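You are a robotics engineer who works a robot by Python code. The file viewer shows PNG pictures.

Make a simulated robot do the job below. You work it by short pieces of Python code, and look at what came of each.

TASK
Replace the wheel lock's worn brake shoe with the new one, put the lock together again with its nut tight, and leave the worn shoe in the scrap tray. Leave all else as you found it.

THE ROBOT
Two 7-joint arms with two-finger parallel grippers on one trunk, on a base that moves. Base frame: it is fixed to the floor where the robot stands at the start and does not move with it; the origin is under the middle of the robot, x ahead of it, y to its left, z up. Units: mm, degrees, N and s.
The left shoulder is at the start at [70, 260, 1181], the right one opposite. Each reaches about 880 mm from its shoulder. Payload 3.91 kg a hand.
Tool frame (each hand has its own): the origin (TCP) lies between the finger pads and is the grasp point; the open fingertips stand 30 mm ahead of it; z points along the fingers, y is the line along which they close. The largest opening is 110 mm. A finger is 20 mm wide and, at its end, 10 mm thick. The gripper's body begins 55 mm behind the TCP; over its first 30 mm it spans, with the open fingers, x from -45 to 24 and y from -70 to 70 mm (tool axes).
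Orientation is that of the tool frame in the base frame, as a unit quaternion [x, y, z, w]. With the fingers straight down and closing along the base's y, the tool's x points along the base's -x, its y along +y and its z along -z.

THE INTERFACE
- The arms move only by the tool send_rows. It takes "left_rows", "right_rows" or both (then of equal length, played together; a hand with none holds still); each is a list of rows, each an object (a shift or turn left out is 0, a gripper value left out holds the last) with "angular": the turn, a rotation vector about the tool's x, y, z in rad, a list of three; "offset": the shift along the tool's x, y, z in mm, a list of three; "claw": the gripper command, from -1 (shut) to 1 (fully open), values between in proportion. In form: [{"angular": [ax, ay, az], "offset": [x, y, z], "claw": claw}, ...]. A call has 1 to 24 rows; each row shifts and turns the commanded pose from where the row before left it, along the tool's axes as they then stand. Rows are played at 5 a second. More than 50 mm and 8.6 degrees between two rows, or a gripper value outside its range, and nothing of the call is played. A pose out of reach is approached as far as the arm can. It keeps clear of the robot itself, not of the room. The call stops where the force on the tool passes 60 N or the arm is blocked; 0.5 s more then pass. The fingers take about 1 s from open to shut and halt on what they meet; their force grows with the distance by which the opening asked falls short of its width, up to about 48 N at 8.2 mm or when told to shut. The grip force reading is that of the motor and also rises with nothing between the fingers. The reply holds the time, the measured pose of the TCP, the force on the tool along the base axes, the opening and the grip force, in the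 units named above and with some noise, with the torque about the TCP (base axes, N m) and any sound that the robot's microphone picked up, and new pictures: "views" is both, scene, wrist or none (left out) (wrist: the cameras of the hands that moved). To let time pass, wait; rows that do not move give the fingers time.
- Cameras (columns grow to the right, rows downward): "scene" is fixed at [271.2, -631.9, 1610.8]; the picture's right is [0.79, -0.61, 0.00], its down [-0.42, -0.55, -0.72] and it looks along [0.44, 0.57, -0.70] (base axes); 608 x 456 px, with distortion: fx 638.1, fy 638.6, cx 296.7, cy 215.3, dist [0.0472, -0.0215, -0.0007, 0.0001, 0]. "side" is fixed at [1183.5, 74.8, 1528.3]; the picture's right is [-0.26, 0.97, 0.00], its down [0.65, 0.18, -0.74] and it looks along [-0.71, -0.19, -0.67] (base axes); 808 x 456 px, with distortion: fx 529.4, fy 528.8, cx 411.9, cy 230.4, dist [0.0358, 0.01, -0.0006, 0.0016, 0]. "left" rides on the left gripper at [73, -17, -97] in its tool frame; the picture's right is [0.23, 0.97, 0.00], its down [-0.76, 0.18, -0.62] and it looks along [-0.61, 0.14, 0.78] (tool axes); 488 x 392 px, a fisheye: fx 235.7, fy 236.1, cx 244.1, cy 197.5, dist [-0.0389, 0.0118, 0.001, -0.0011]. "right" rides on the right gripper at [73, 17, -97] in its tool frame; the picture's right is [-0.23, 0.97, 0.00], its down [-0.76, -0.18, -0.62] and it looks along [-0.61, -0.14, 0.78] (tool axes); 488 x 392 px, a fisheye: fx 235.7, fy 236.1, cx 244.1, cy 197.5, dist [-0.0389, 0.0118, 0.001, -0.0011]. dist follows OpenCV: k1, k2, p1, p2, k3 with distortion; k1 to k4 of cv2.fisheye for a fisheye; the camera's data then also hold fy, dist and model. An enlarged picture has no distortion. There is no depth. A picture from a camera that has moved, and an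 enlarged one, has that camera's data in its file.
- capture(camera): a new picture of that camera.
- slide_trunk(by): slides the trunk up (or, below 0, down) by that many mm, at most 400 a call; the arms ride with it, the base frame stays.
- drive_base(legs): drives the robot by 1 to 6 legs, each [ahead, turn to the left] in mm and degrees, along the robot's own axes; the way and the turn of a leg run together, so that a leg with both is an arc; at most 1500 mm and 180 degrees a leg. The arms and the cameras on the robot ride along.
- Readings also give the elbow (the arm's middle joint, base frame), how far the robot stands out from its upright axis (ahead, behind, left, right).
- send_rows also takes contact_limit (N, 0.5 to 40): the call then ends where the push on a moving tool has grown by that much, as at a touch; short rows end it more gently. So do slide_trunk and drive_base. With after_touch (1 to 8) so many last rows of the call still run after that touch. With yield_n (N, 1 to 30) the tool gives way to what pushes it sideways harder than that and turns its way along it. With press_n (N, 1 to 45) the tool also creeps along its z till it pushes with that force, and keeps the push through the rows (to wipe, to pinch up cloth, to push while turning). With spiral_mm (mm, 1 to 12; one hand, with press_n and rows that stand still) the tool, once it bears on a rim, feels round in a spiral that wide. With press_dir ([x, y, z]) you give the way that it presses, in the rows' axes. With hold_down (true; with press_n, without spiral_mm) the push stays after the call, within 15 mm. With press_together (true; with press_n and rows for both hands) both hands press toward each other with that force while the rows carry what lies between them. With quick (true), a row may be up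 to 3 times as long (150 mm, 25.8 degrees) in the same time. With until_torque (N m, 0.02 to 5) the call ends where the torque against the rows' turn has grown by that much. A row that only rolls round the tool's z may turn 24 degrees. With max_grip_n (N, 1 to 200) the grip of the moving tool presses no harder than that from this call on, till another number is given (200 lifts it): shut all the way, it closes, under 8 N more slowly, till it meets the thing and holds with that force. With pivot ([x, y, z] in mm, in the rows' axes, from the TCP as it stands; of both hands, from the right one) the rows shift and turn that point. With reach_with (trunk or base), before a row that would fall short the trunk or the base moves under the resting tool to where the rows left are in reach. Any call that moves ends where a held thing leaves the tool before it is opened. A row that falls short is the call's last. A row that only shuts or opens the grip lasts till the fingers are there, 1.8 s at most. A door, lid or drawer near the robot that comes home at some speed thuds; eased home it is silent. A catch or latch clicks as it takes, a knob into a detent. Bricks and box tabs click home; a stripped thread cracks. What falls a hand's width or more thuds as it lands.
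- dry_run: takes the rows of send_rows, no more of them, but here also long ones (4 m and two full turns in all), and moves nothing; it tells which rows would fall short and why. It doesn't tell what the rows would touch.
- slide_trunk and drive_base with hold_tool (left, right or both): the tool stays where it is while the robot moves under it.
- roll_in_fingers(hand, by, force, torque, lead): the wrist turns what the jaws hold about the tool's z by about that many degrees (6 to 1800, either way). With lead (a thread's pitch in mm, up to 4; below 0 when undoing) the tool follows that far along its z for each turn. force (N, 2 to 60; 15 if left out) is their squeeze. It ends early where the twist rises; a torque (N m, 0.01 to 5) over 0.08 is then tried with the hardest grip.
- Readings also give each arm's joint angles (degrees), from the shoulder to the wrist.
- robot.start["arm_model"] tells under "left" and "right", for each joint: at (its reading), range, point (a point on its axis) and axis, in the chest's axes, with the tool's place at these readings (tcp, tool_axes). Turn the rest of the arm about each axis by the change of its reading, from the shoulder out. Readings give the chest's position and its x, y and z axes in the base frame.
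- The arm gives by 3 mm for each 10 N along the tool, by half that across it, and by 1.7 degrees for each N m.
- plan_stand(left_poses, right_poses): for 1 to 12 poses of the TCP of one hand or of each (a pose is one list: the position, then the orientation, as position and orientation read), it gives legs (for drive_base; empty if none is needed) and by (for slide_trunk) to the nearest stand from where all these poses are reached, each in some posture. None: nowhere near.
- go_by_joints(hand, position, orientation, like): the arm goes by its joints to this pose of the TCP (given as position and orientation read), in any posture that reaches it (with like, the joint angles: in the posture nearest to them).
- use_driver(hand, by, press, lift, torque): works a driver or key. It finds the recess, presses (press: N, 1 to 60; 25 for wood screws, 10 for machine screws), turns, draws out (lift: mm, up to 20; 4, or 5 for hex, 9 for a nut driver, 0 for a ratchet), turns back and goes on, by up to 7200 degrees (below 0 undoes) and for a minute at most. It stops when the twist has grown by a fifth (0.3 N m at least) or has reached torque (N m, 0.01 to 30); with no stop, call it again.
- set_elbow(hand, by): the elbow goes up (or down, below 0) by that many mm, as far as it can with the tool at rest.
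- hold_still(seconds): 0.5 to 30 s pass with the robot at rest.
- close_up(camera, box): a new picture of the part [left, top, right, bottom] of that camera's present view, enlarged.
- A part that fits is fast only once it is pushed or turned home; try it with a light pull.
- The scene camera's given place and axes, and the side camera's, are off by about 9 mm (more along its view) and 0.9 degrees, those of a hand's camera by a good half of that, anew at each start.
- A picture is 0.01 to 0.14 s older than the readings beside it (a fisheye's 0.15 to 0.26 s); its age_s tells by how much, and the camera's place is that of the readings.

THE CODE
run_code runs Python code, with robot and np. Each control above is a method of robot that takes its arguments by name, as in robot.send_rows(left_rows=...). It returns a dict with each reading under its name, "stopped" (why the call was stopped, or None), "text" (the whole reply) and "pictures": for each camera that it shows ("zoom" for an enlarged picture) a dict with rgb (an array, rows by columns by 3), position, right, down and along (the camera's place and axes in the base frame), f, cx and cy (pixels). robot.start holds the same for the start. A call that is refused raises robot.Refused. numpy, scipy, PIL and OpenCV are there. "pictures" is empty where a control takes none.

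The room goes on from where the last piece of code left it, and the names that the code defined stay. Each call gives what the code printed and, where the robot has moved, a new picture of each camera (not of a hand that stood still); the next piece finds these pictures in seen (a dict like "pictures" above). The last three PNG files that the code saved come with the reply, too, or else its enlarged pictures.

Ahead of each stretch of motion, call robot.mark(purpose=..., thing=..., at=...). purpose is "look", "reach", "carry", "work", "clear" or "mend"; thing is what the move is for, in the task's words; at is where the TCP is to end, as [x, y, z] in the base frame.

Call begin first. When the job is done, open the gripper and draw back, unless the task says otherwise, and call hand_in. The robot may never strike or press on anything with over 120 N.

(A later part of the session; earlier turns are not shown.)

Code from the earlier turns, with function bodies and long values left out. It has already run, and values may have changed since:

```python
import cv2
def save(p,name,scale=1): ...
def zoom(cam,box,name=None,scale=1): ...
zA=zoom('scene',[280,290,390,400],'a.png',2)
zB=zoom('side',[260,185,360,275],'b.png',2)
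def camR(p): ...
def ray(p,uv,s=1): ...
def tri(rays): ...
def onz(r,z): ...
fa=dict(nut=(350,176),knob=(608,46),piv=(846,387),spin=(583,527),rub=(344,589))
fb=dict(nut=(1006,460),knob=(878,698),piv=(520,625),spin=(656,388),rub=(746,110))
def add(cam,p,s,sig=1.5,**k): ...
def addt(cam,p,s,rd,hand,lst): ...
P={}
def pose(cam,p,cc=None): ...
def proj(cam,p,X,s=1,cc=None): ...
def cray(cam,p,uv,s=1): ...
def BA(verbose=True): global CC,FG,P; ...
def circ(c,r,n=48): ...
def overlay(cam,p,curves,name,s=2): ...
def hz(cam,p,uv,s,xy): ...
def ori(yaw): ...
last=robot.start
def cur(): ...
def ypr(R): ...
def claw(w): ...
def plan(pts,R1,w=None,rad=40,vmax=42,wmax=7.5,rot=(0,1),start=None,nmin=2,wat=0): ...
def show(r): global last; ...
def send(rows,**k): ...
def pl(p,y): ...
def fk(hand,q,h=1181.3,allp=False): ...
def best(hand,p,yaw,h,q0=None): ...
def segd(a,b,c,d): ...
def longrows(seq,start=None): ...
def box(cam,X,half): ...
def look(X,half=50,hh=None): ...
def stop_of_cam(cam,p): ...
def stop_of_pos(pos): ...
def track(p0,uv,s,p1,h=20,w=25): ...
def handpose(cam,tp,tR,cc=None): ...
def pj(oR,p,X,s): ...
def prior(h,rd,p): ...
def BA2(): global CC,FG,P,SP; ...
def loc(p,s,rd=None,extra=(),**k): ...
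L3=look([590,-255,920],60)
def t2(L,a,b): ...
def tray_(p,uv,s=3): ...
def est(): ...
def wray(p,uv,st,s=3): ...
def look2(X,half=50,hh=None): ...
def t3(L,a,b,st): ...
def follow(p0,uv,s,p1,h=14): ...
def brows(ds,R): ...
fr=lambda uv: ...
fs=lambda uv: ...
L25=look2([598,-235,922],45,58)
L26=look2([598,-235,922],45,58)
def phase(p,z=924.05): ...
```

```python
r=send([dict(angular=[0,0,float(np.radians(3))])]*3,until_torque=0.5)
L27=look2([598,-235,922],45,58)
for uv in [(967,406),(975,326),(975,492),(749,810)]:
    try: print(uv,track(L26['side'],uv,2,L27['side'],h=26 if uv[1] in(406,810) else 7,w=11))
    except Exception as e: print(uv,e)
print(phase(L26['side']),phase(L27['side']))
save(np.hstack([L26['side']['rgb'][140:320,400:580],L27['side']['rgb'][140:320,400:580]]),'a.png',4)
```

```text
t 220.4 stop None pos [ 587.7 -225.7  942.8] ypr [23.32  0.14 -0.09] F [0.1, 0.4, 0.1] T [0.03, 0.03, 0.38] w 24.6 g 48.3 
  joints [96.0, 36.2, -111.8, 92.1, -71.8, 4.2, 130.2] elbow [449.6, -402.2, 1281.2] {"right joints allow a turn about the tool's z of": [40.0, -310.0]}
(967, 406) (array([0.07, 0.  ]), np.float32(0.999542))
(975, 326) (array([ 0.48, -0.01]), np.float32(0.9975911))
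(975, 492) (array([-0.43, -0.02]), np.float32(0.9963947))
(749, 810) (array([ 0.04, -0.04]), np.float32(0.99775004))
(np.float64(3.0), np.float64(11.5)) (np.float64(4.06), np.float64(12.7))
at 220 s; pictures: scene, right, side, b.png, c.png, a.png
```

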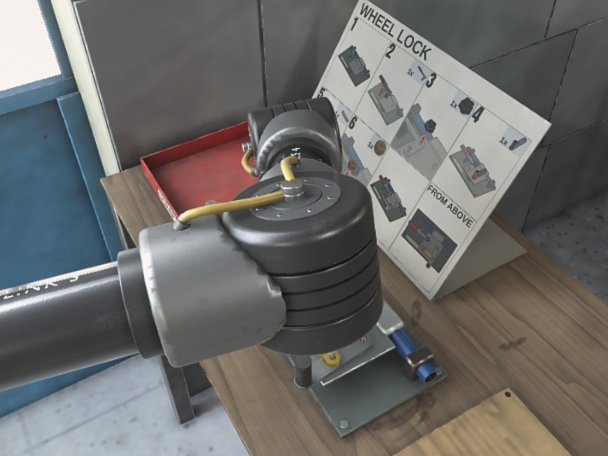

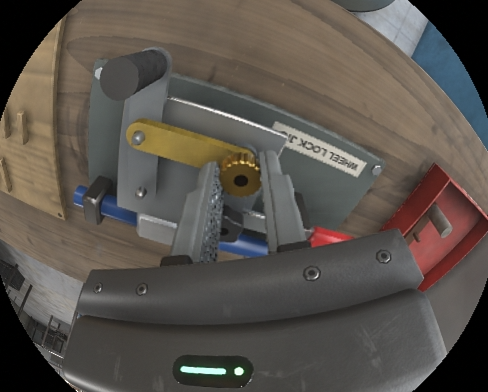

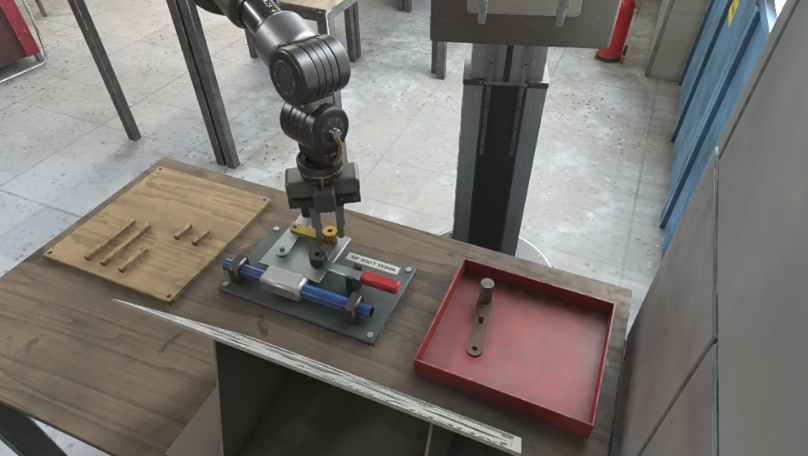

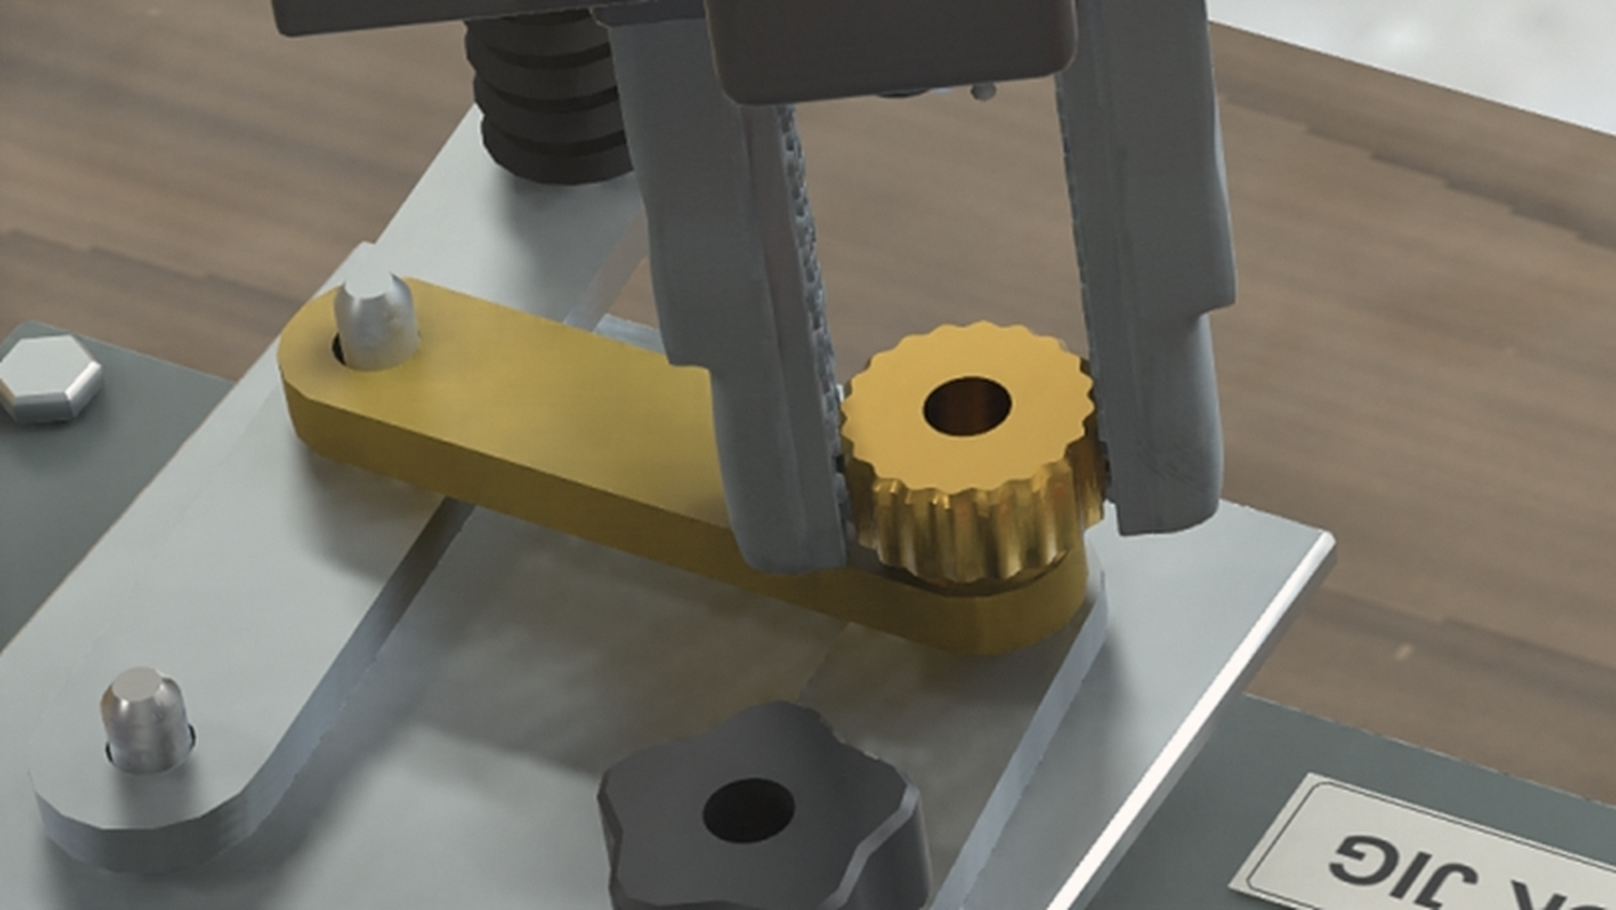

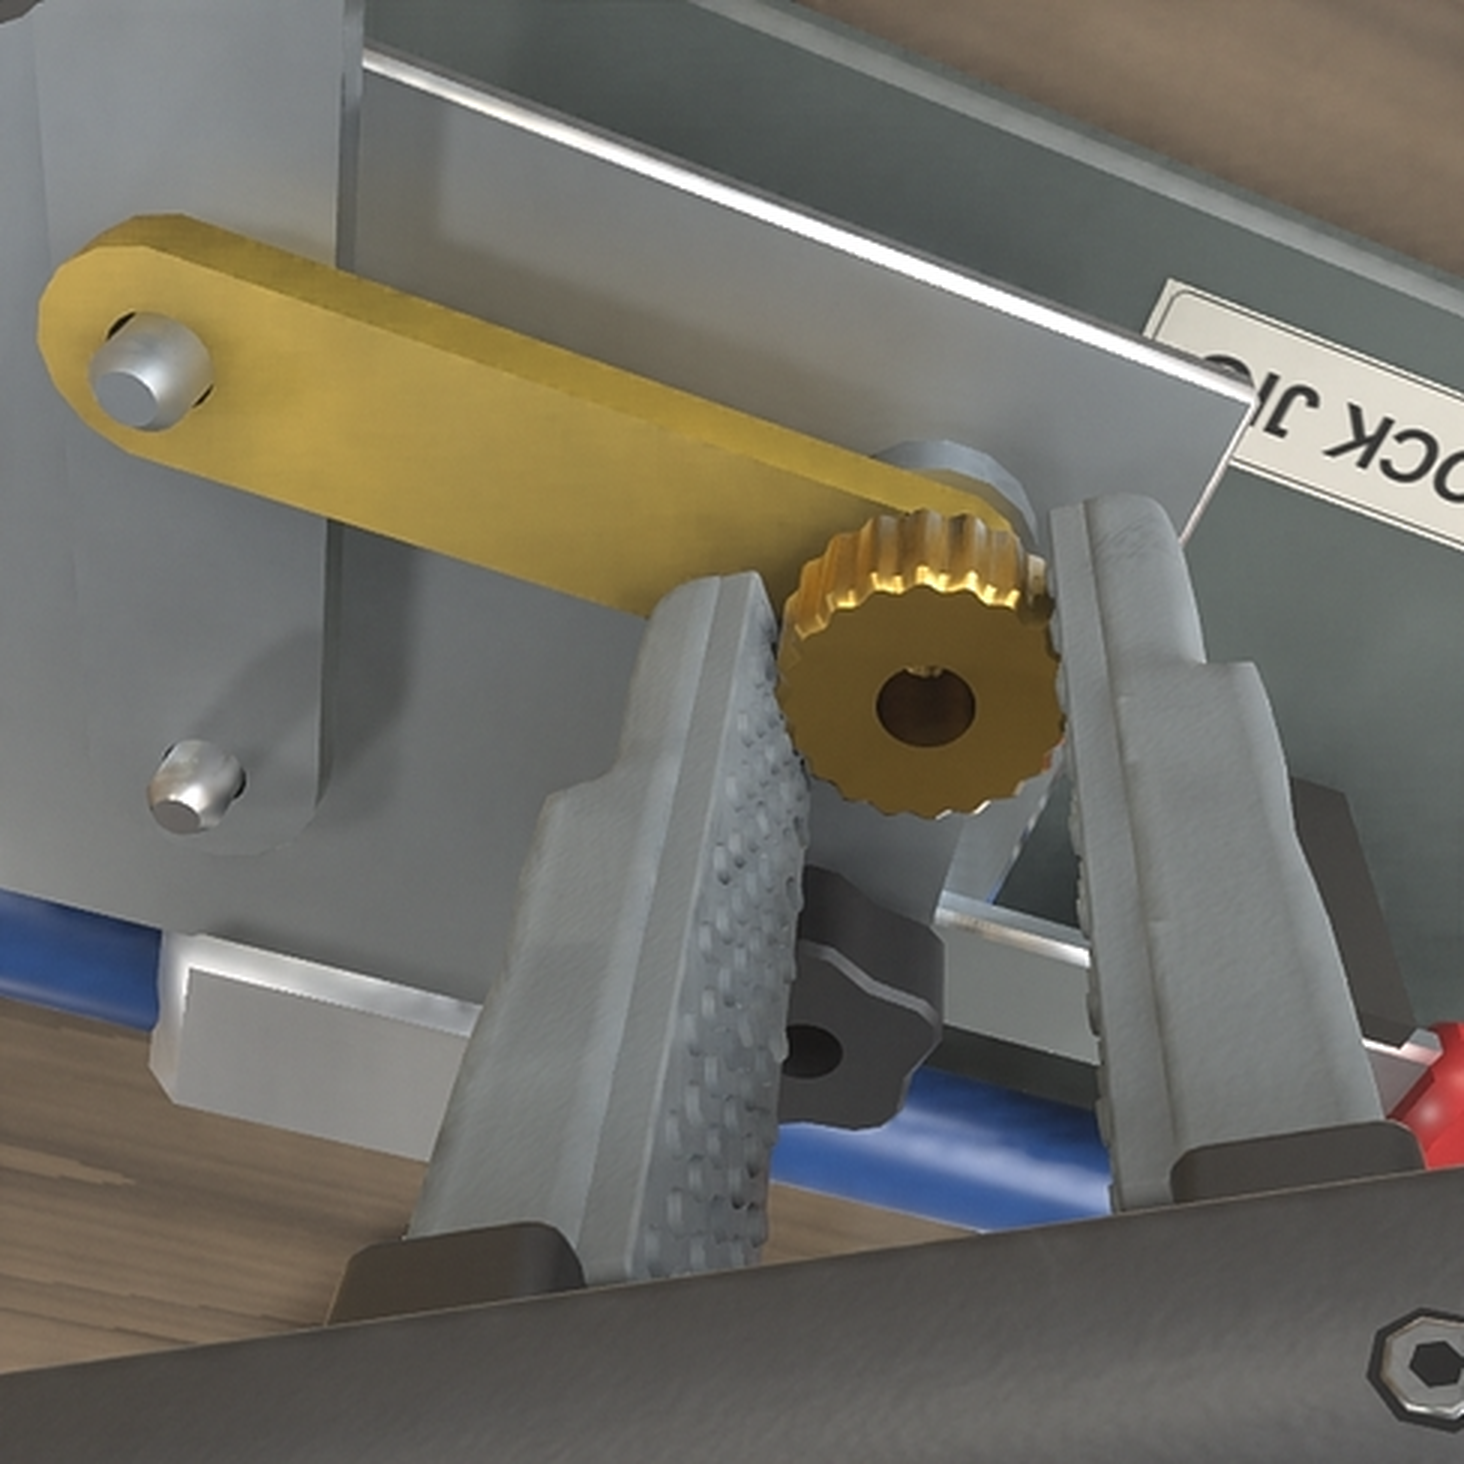

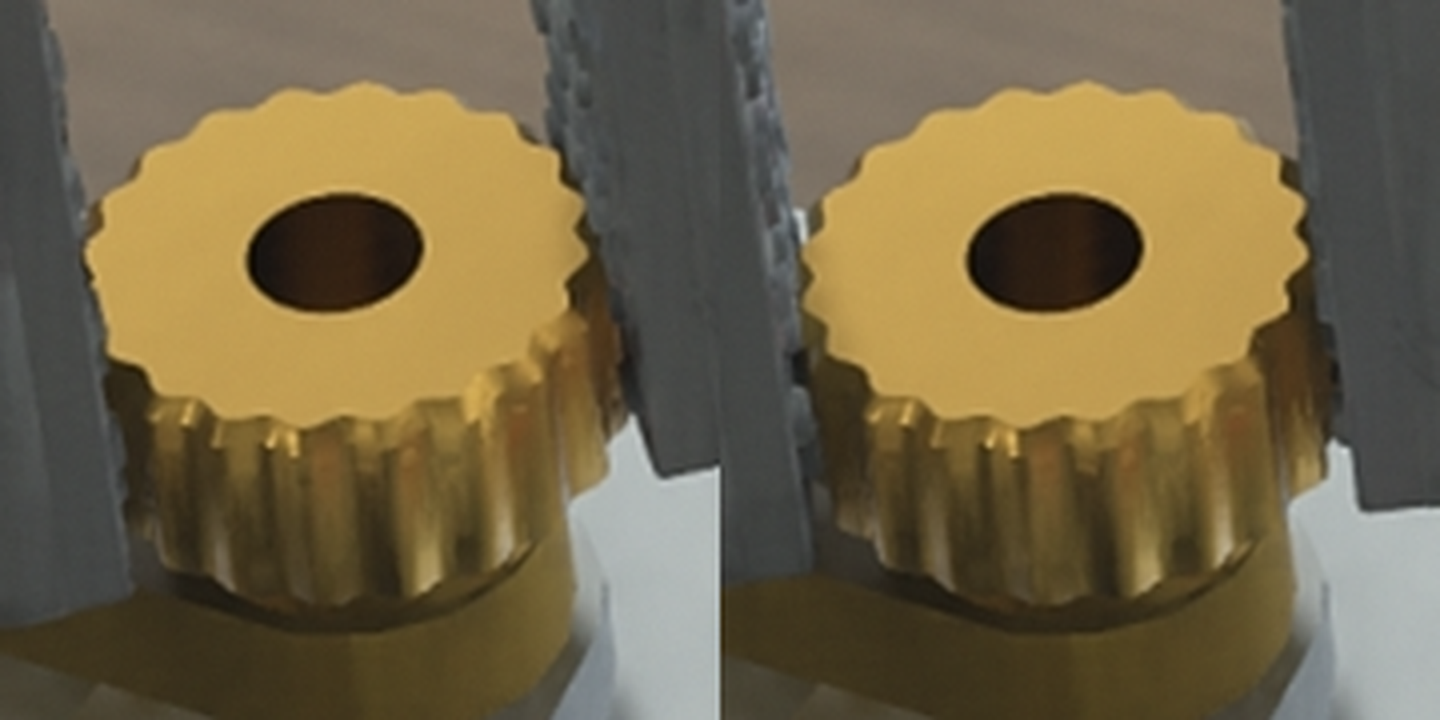

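```python
robot.mark(purpose='clear',thing='nut',at=[520,-200,1090])
r=send([dict(claw=claw(44))]); st=est()
rows=plan([[st[0][0],st[0][1],1020],[520,-200,1090]],st[1],start=st,w=110,wat=3)
t=robot.dry_run(right_rows=rows)['text']; print(len(rows),t)
if 'fall short' not in t: r=send(rows)
F=dict(scene=zoom('scene',[280,290,390,400],'a.png',2),side=zoom('side',[260,185,360,275],'b.png',2))
for n in ('nut','knob'):
    print(n,t2(F,follow(zA,fa[n],2,F['scene']) if n=='nut' else fa[n],follow(zB,fb[n],2,F['side'],18))[0]-t2(dict(scene=zA,side=zB),fa[n],fb[n])[0])
```

```text
t 221.0 stop None pos [ 587.9 -226.1  942.6] ypr [22.26  0.02 -0.11] F [-1.5, -0.8, -0.3] T [0.0, -0.03, -0.02] w 44.0 g 0.0 
  joints [95.9, 36.2, -111.7, 92.0, -71.9, 4.1, 131.0] elbow [451.6, -404.5, 1277.7] {'left_mean force': [0.12, -0.03, 0.0], 'right_mean force': [0.39, 0.35, 0.01], "right joints allow a turn about the tool's z of": [40.0, -310.0]}
7 every row is in reach
t 222.8 stop None pos [ 519.3 -200.6 1090.5] ypr [22.6   0.07 -0.34] F [0.1, -0.3, -0.7] T [0.01, 0.01, 0.0] w 109.8 g 0.0 
  joints [121.1, 35.8, -118.5, 113.8, -71.9, 18.7, 149.9] elbow [413.6, -407.4, 1416.6] {"right joints allow a turn about the tool's z of": [20.0, -320.0]}
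  moved [-0.14 -0.22] 0.99
  moved [0.34 0.16] 1.0
nut [ 0.01  0.06 -0.01]
  moved [ 0.04 -0.01] 1.0
knob [-0.  0. -0.]
at 223 s; pictures: scene, right, side, a.png, b.png
```

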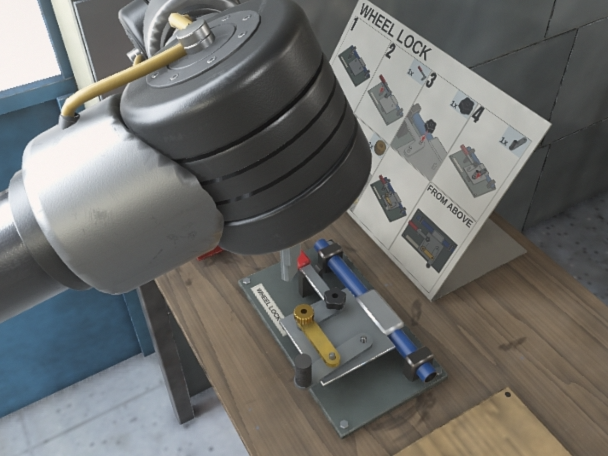

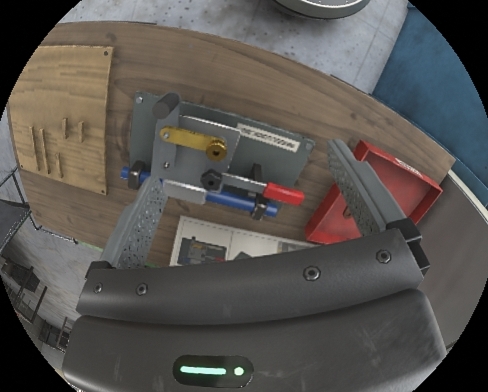

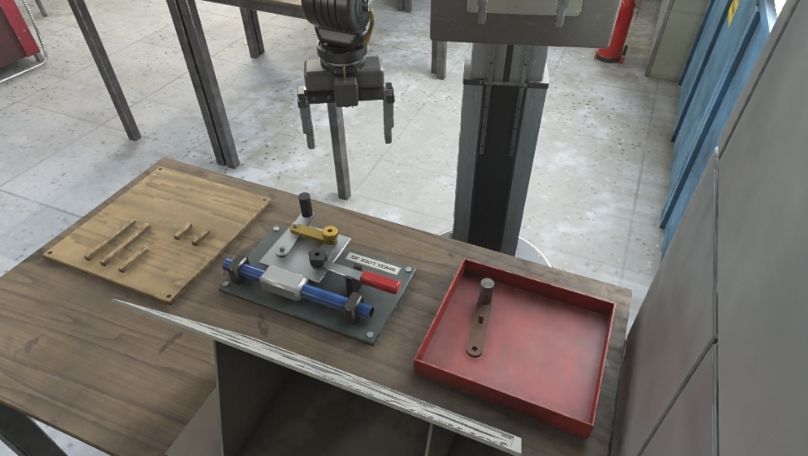

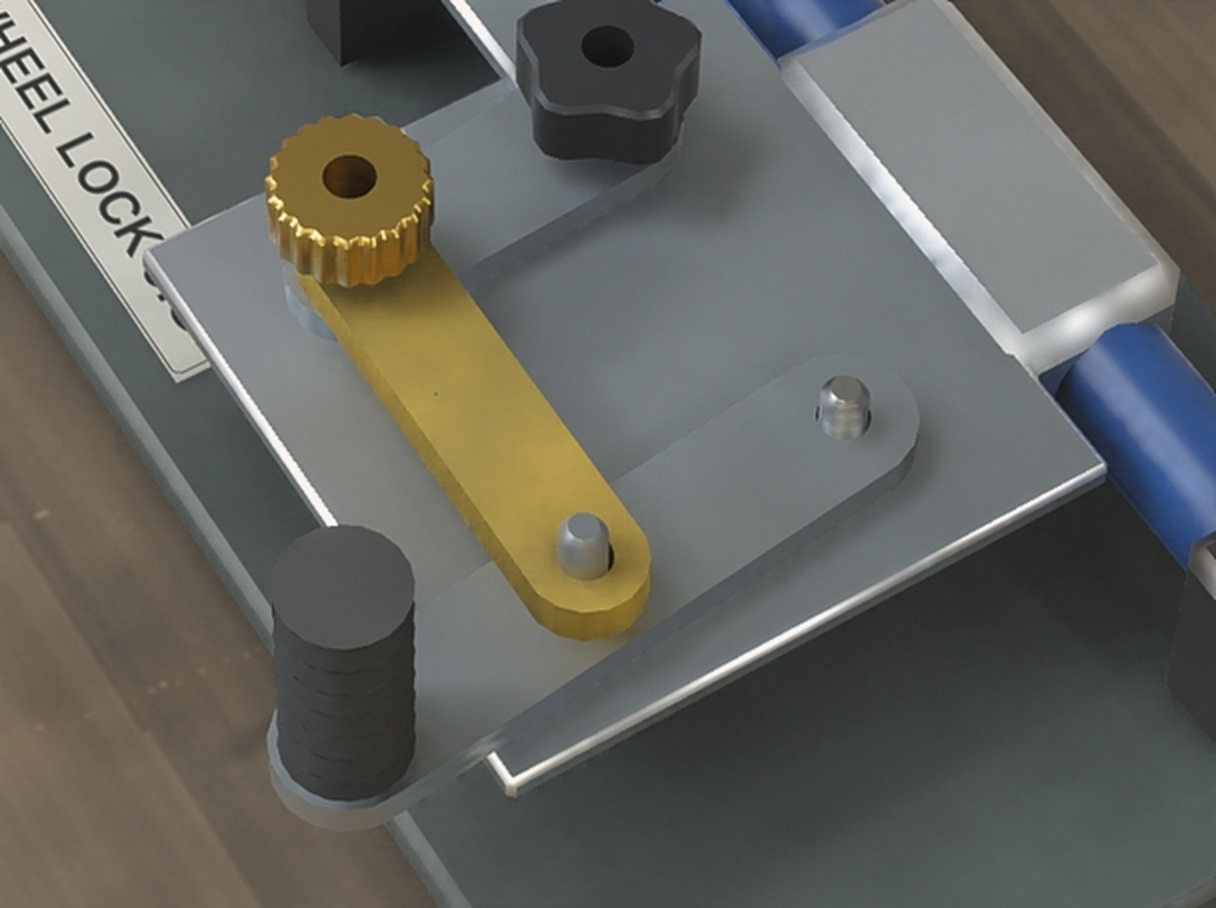

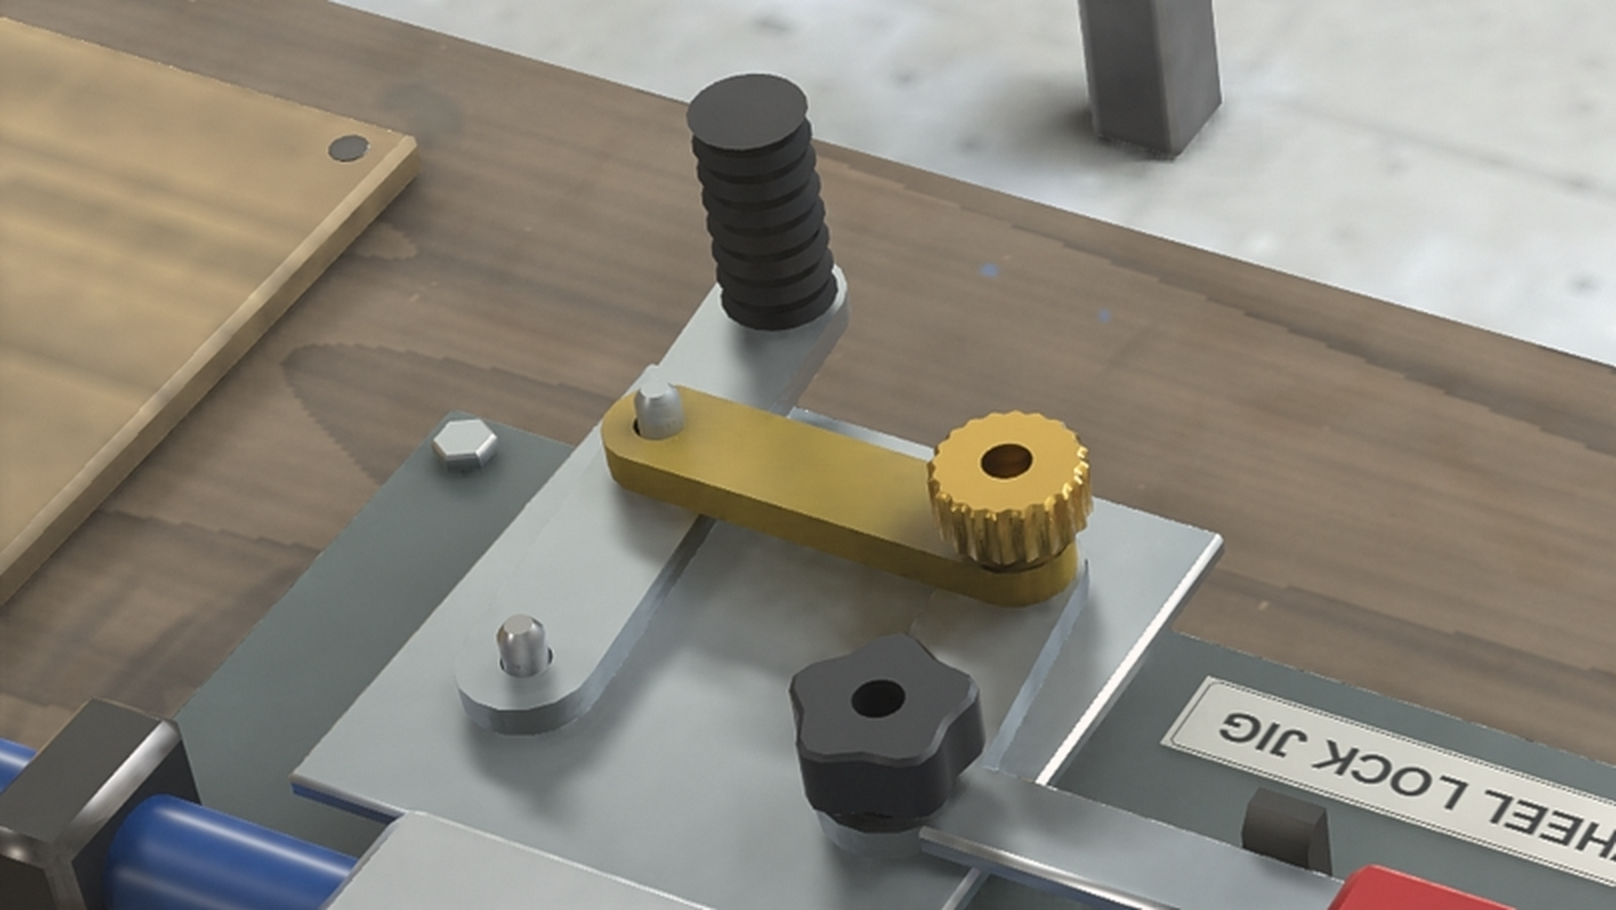

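Request:
hand_in()

```text
Handed in.
```

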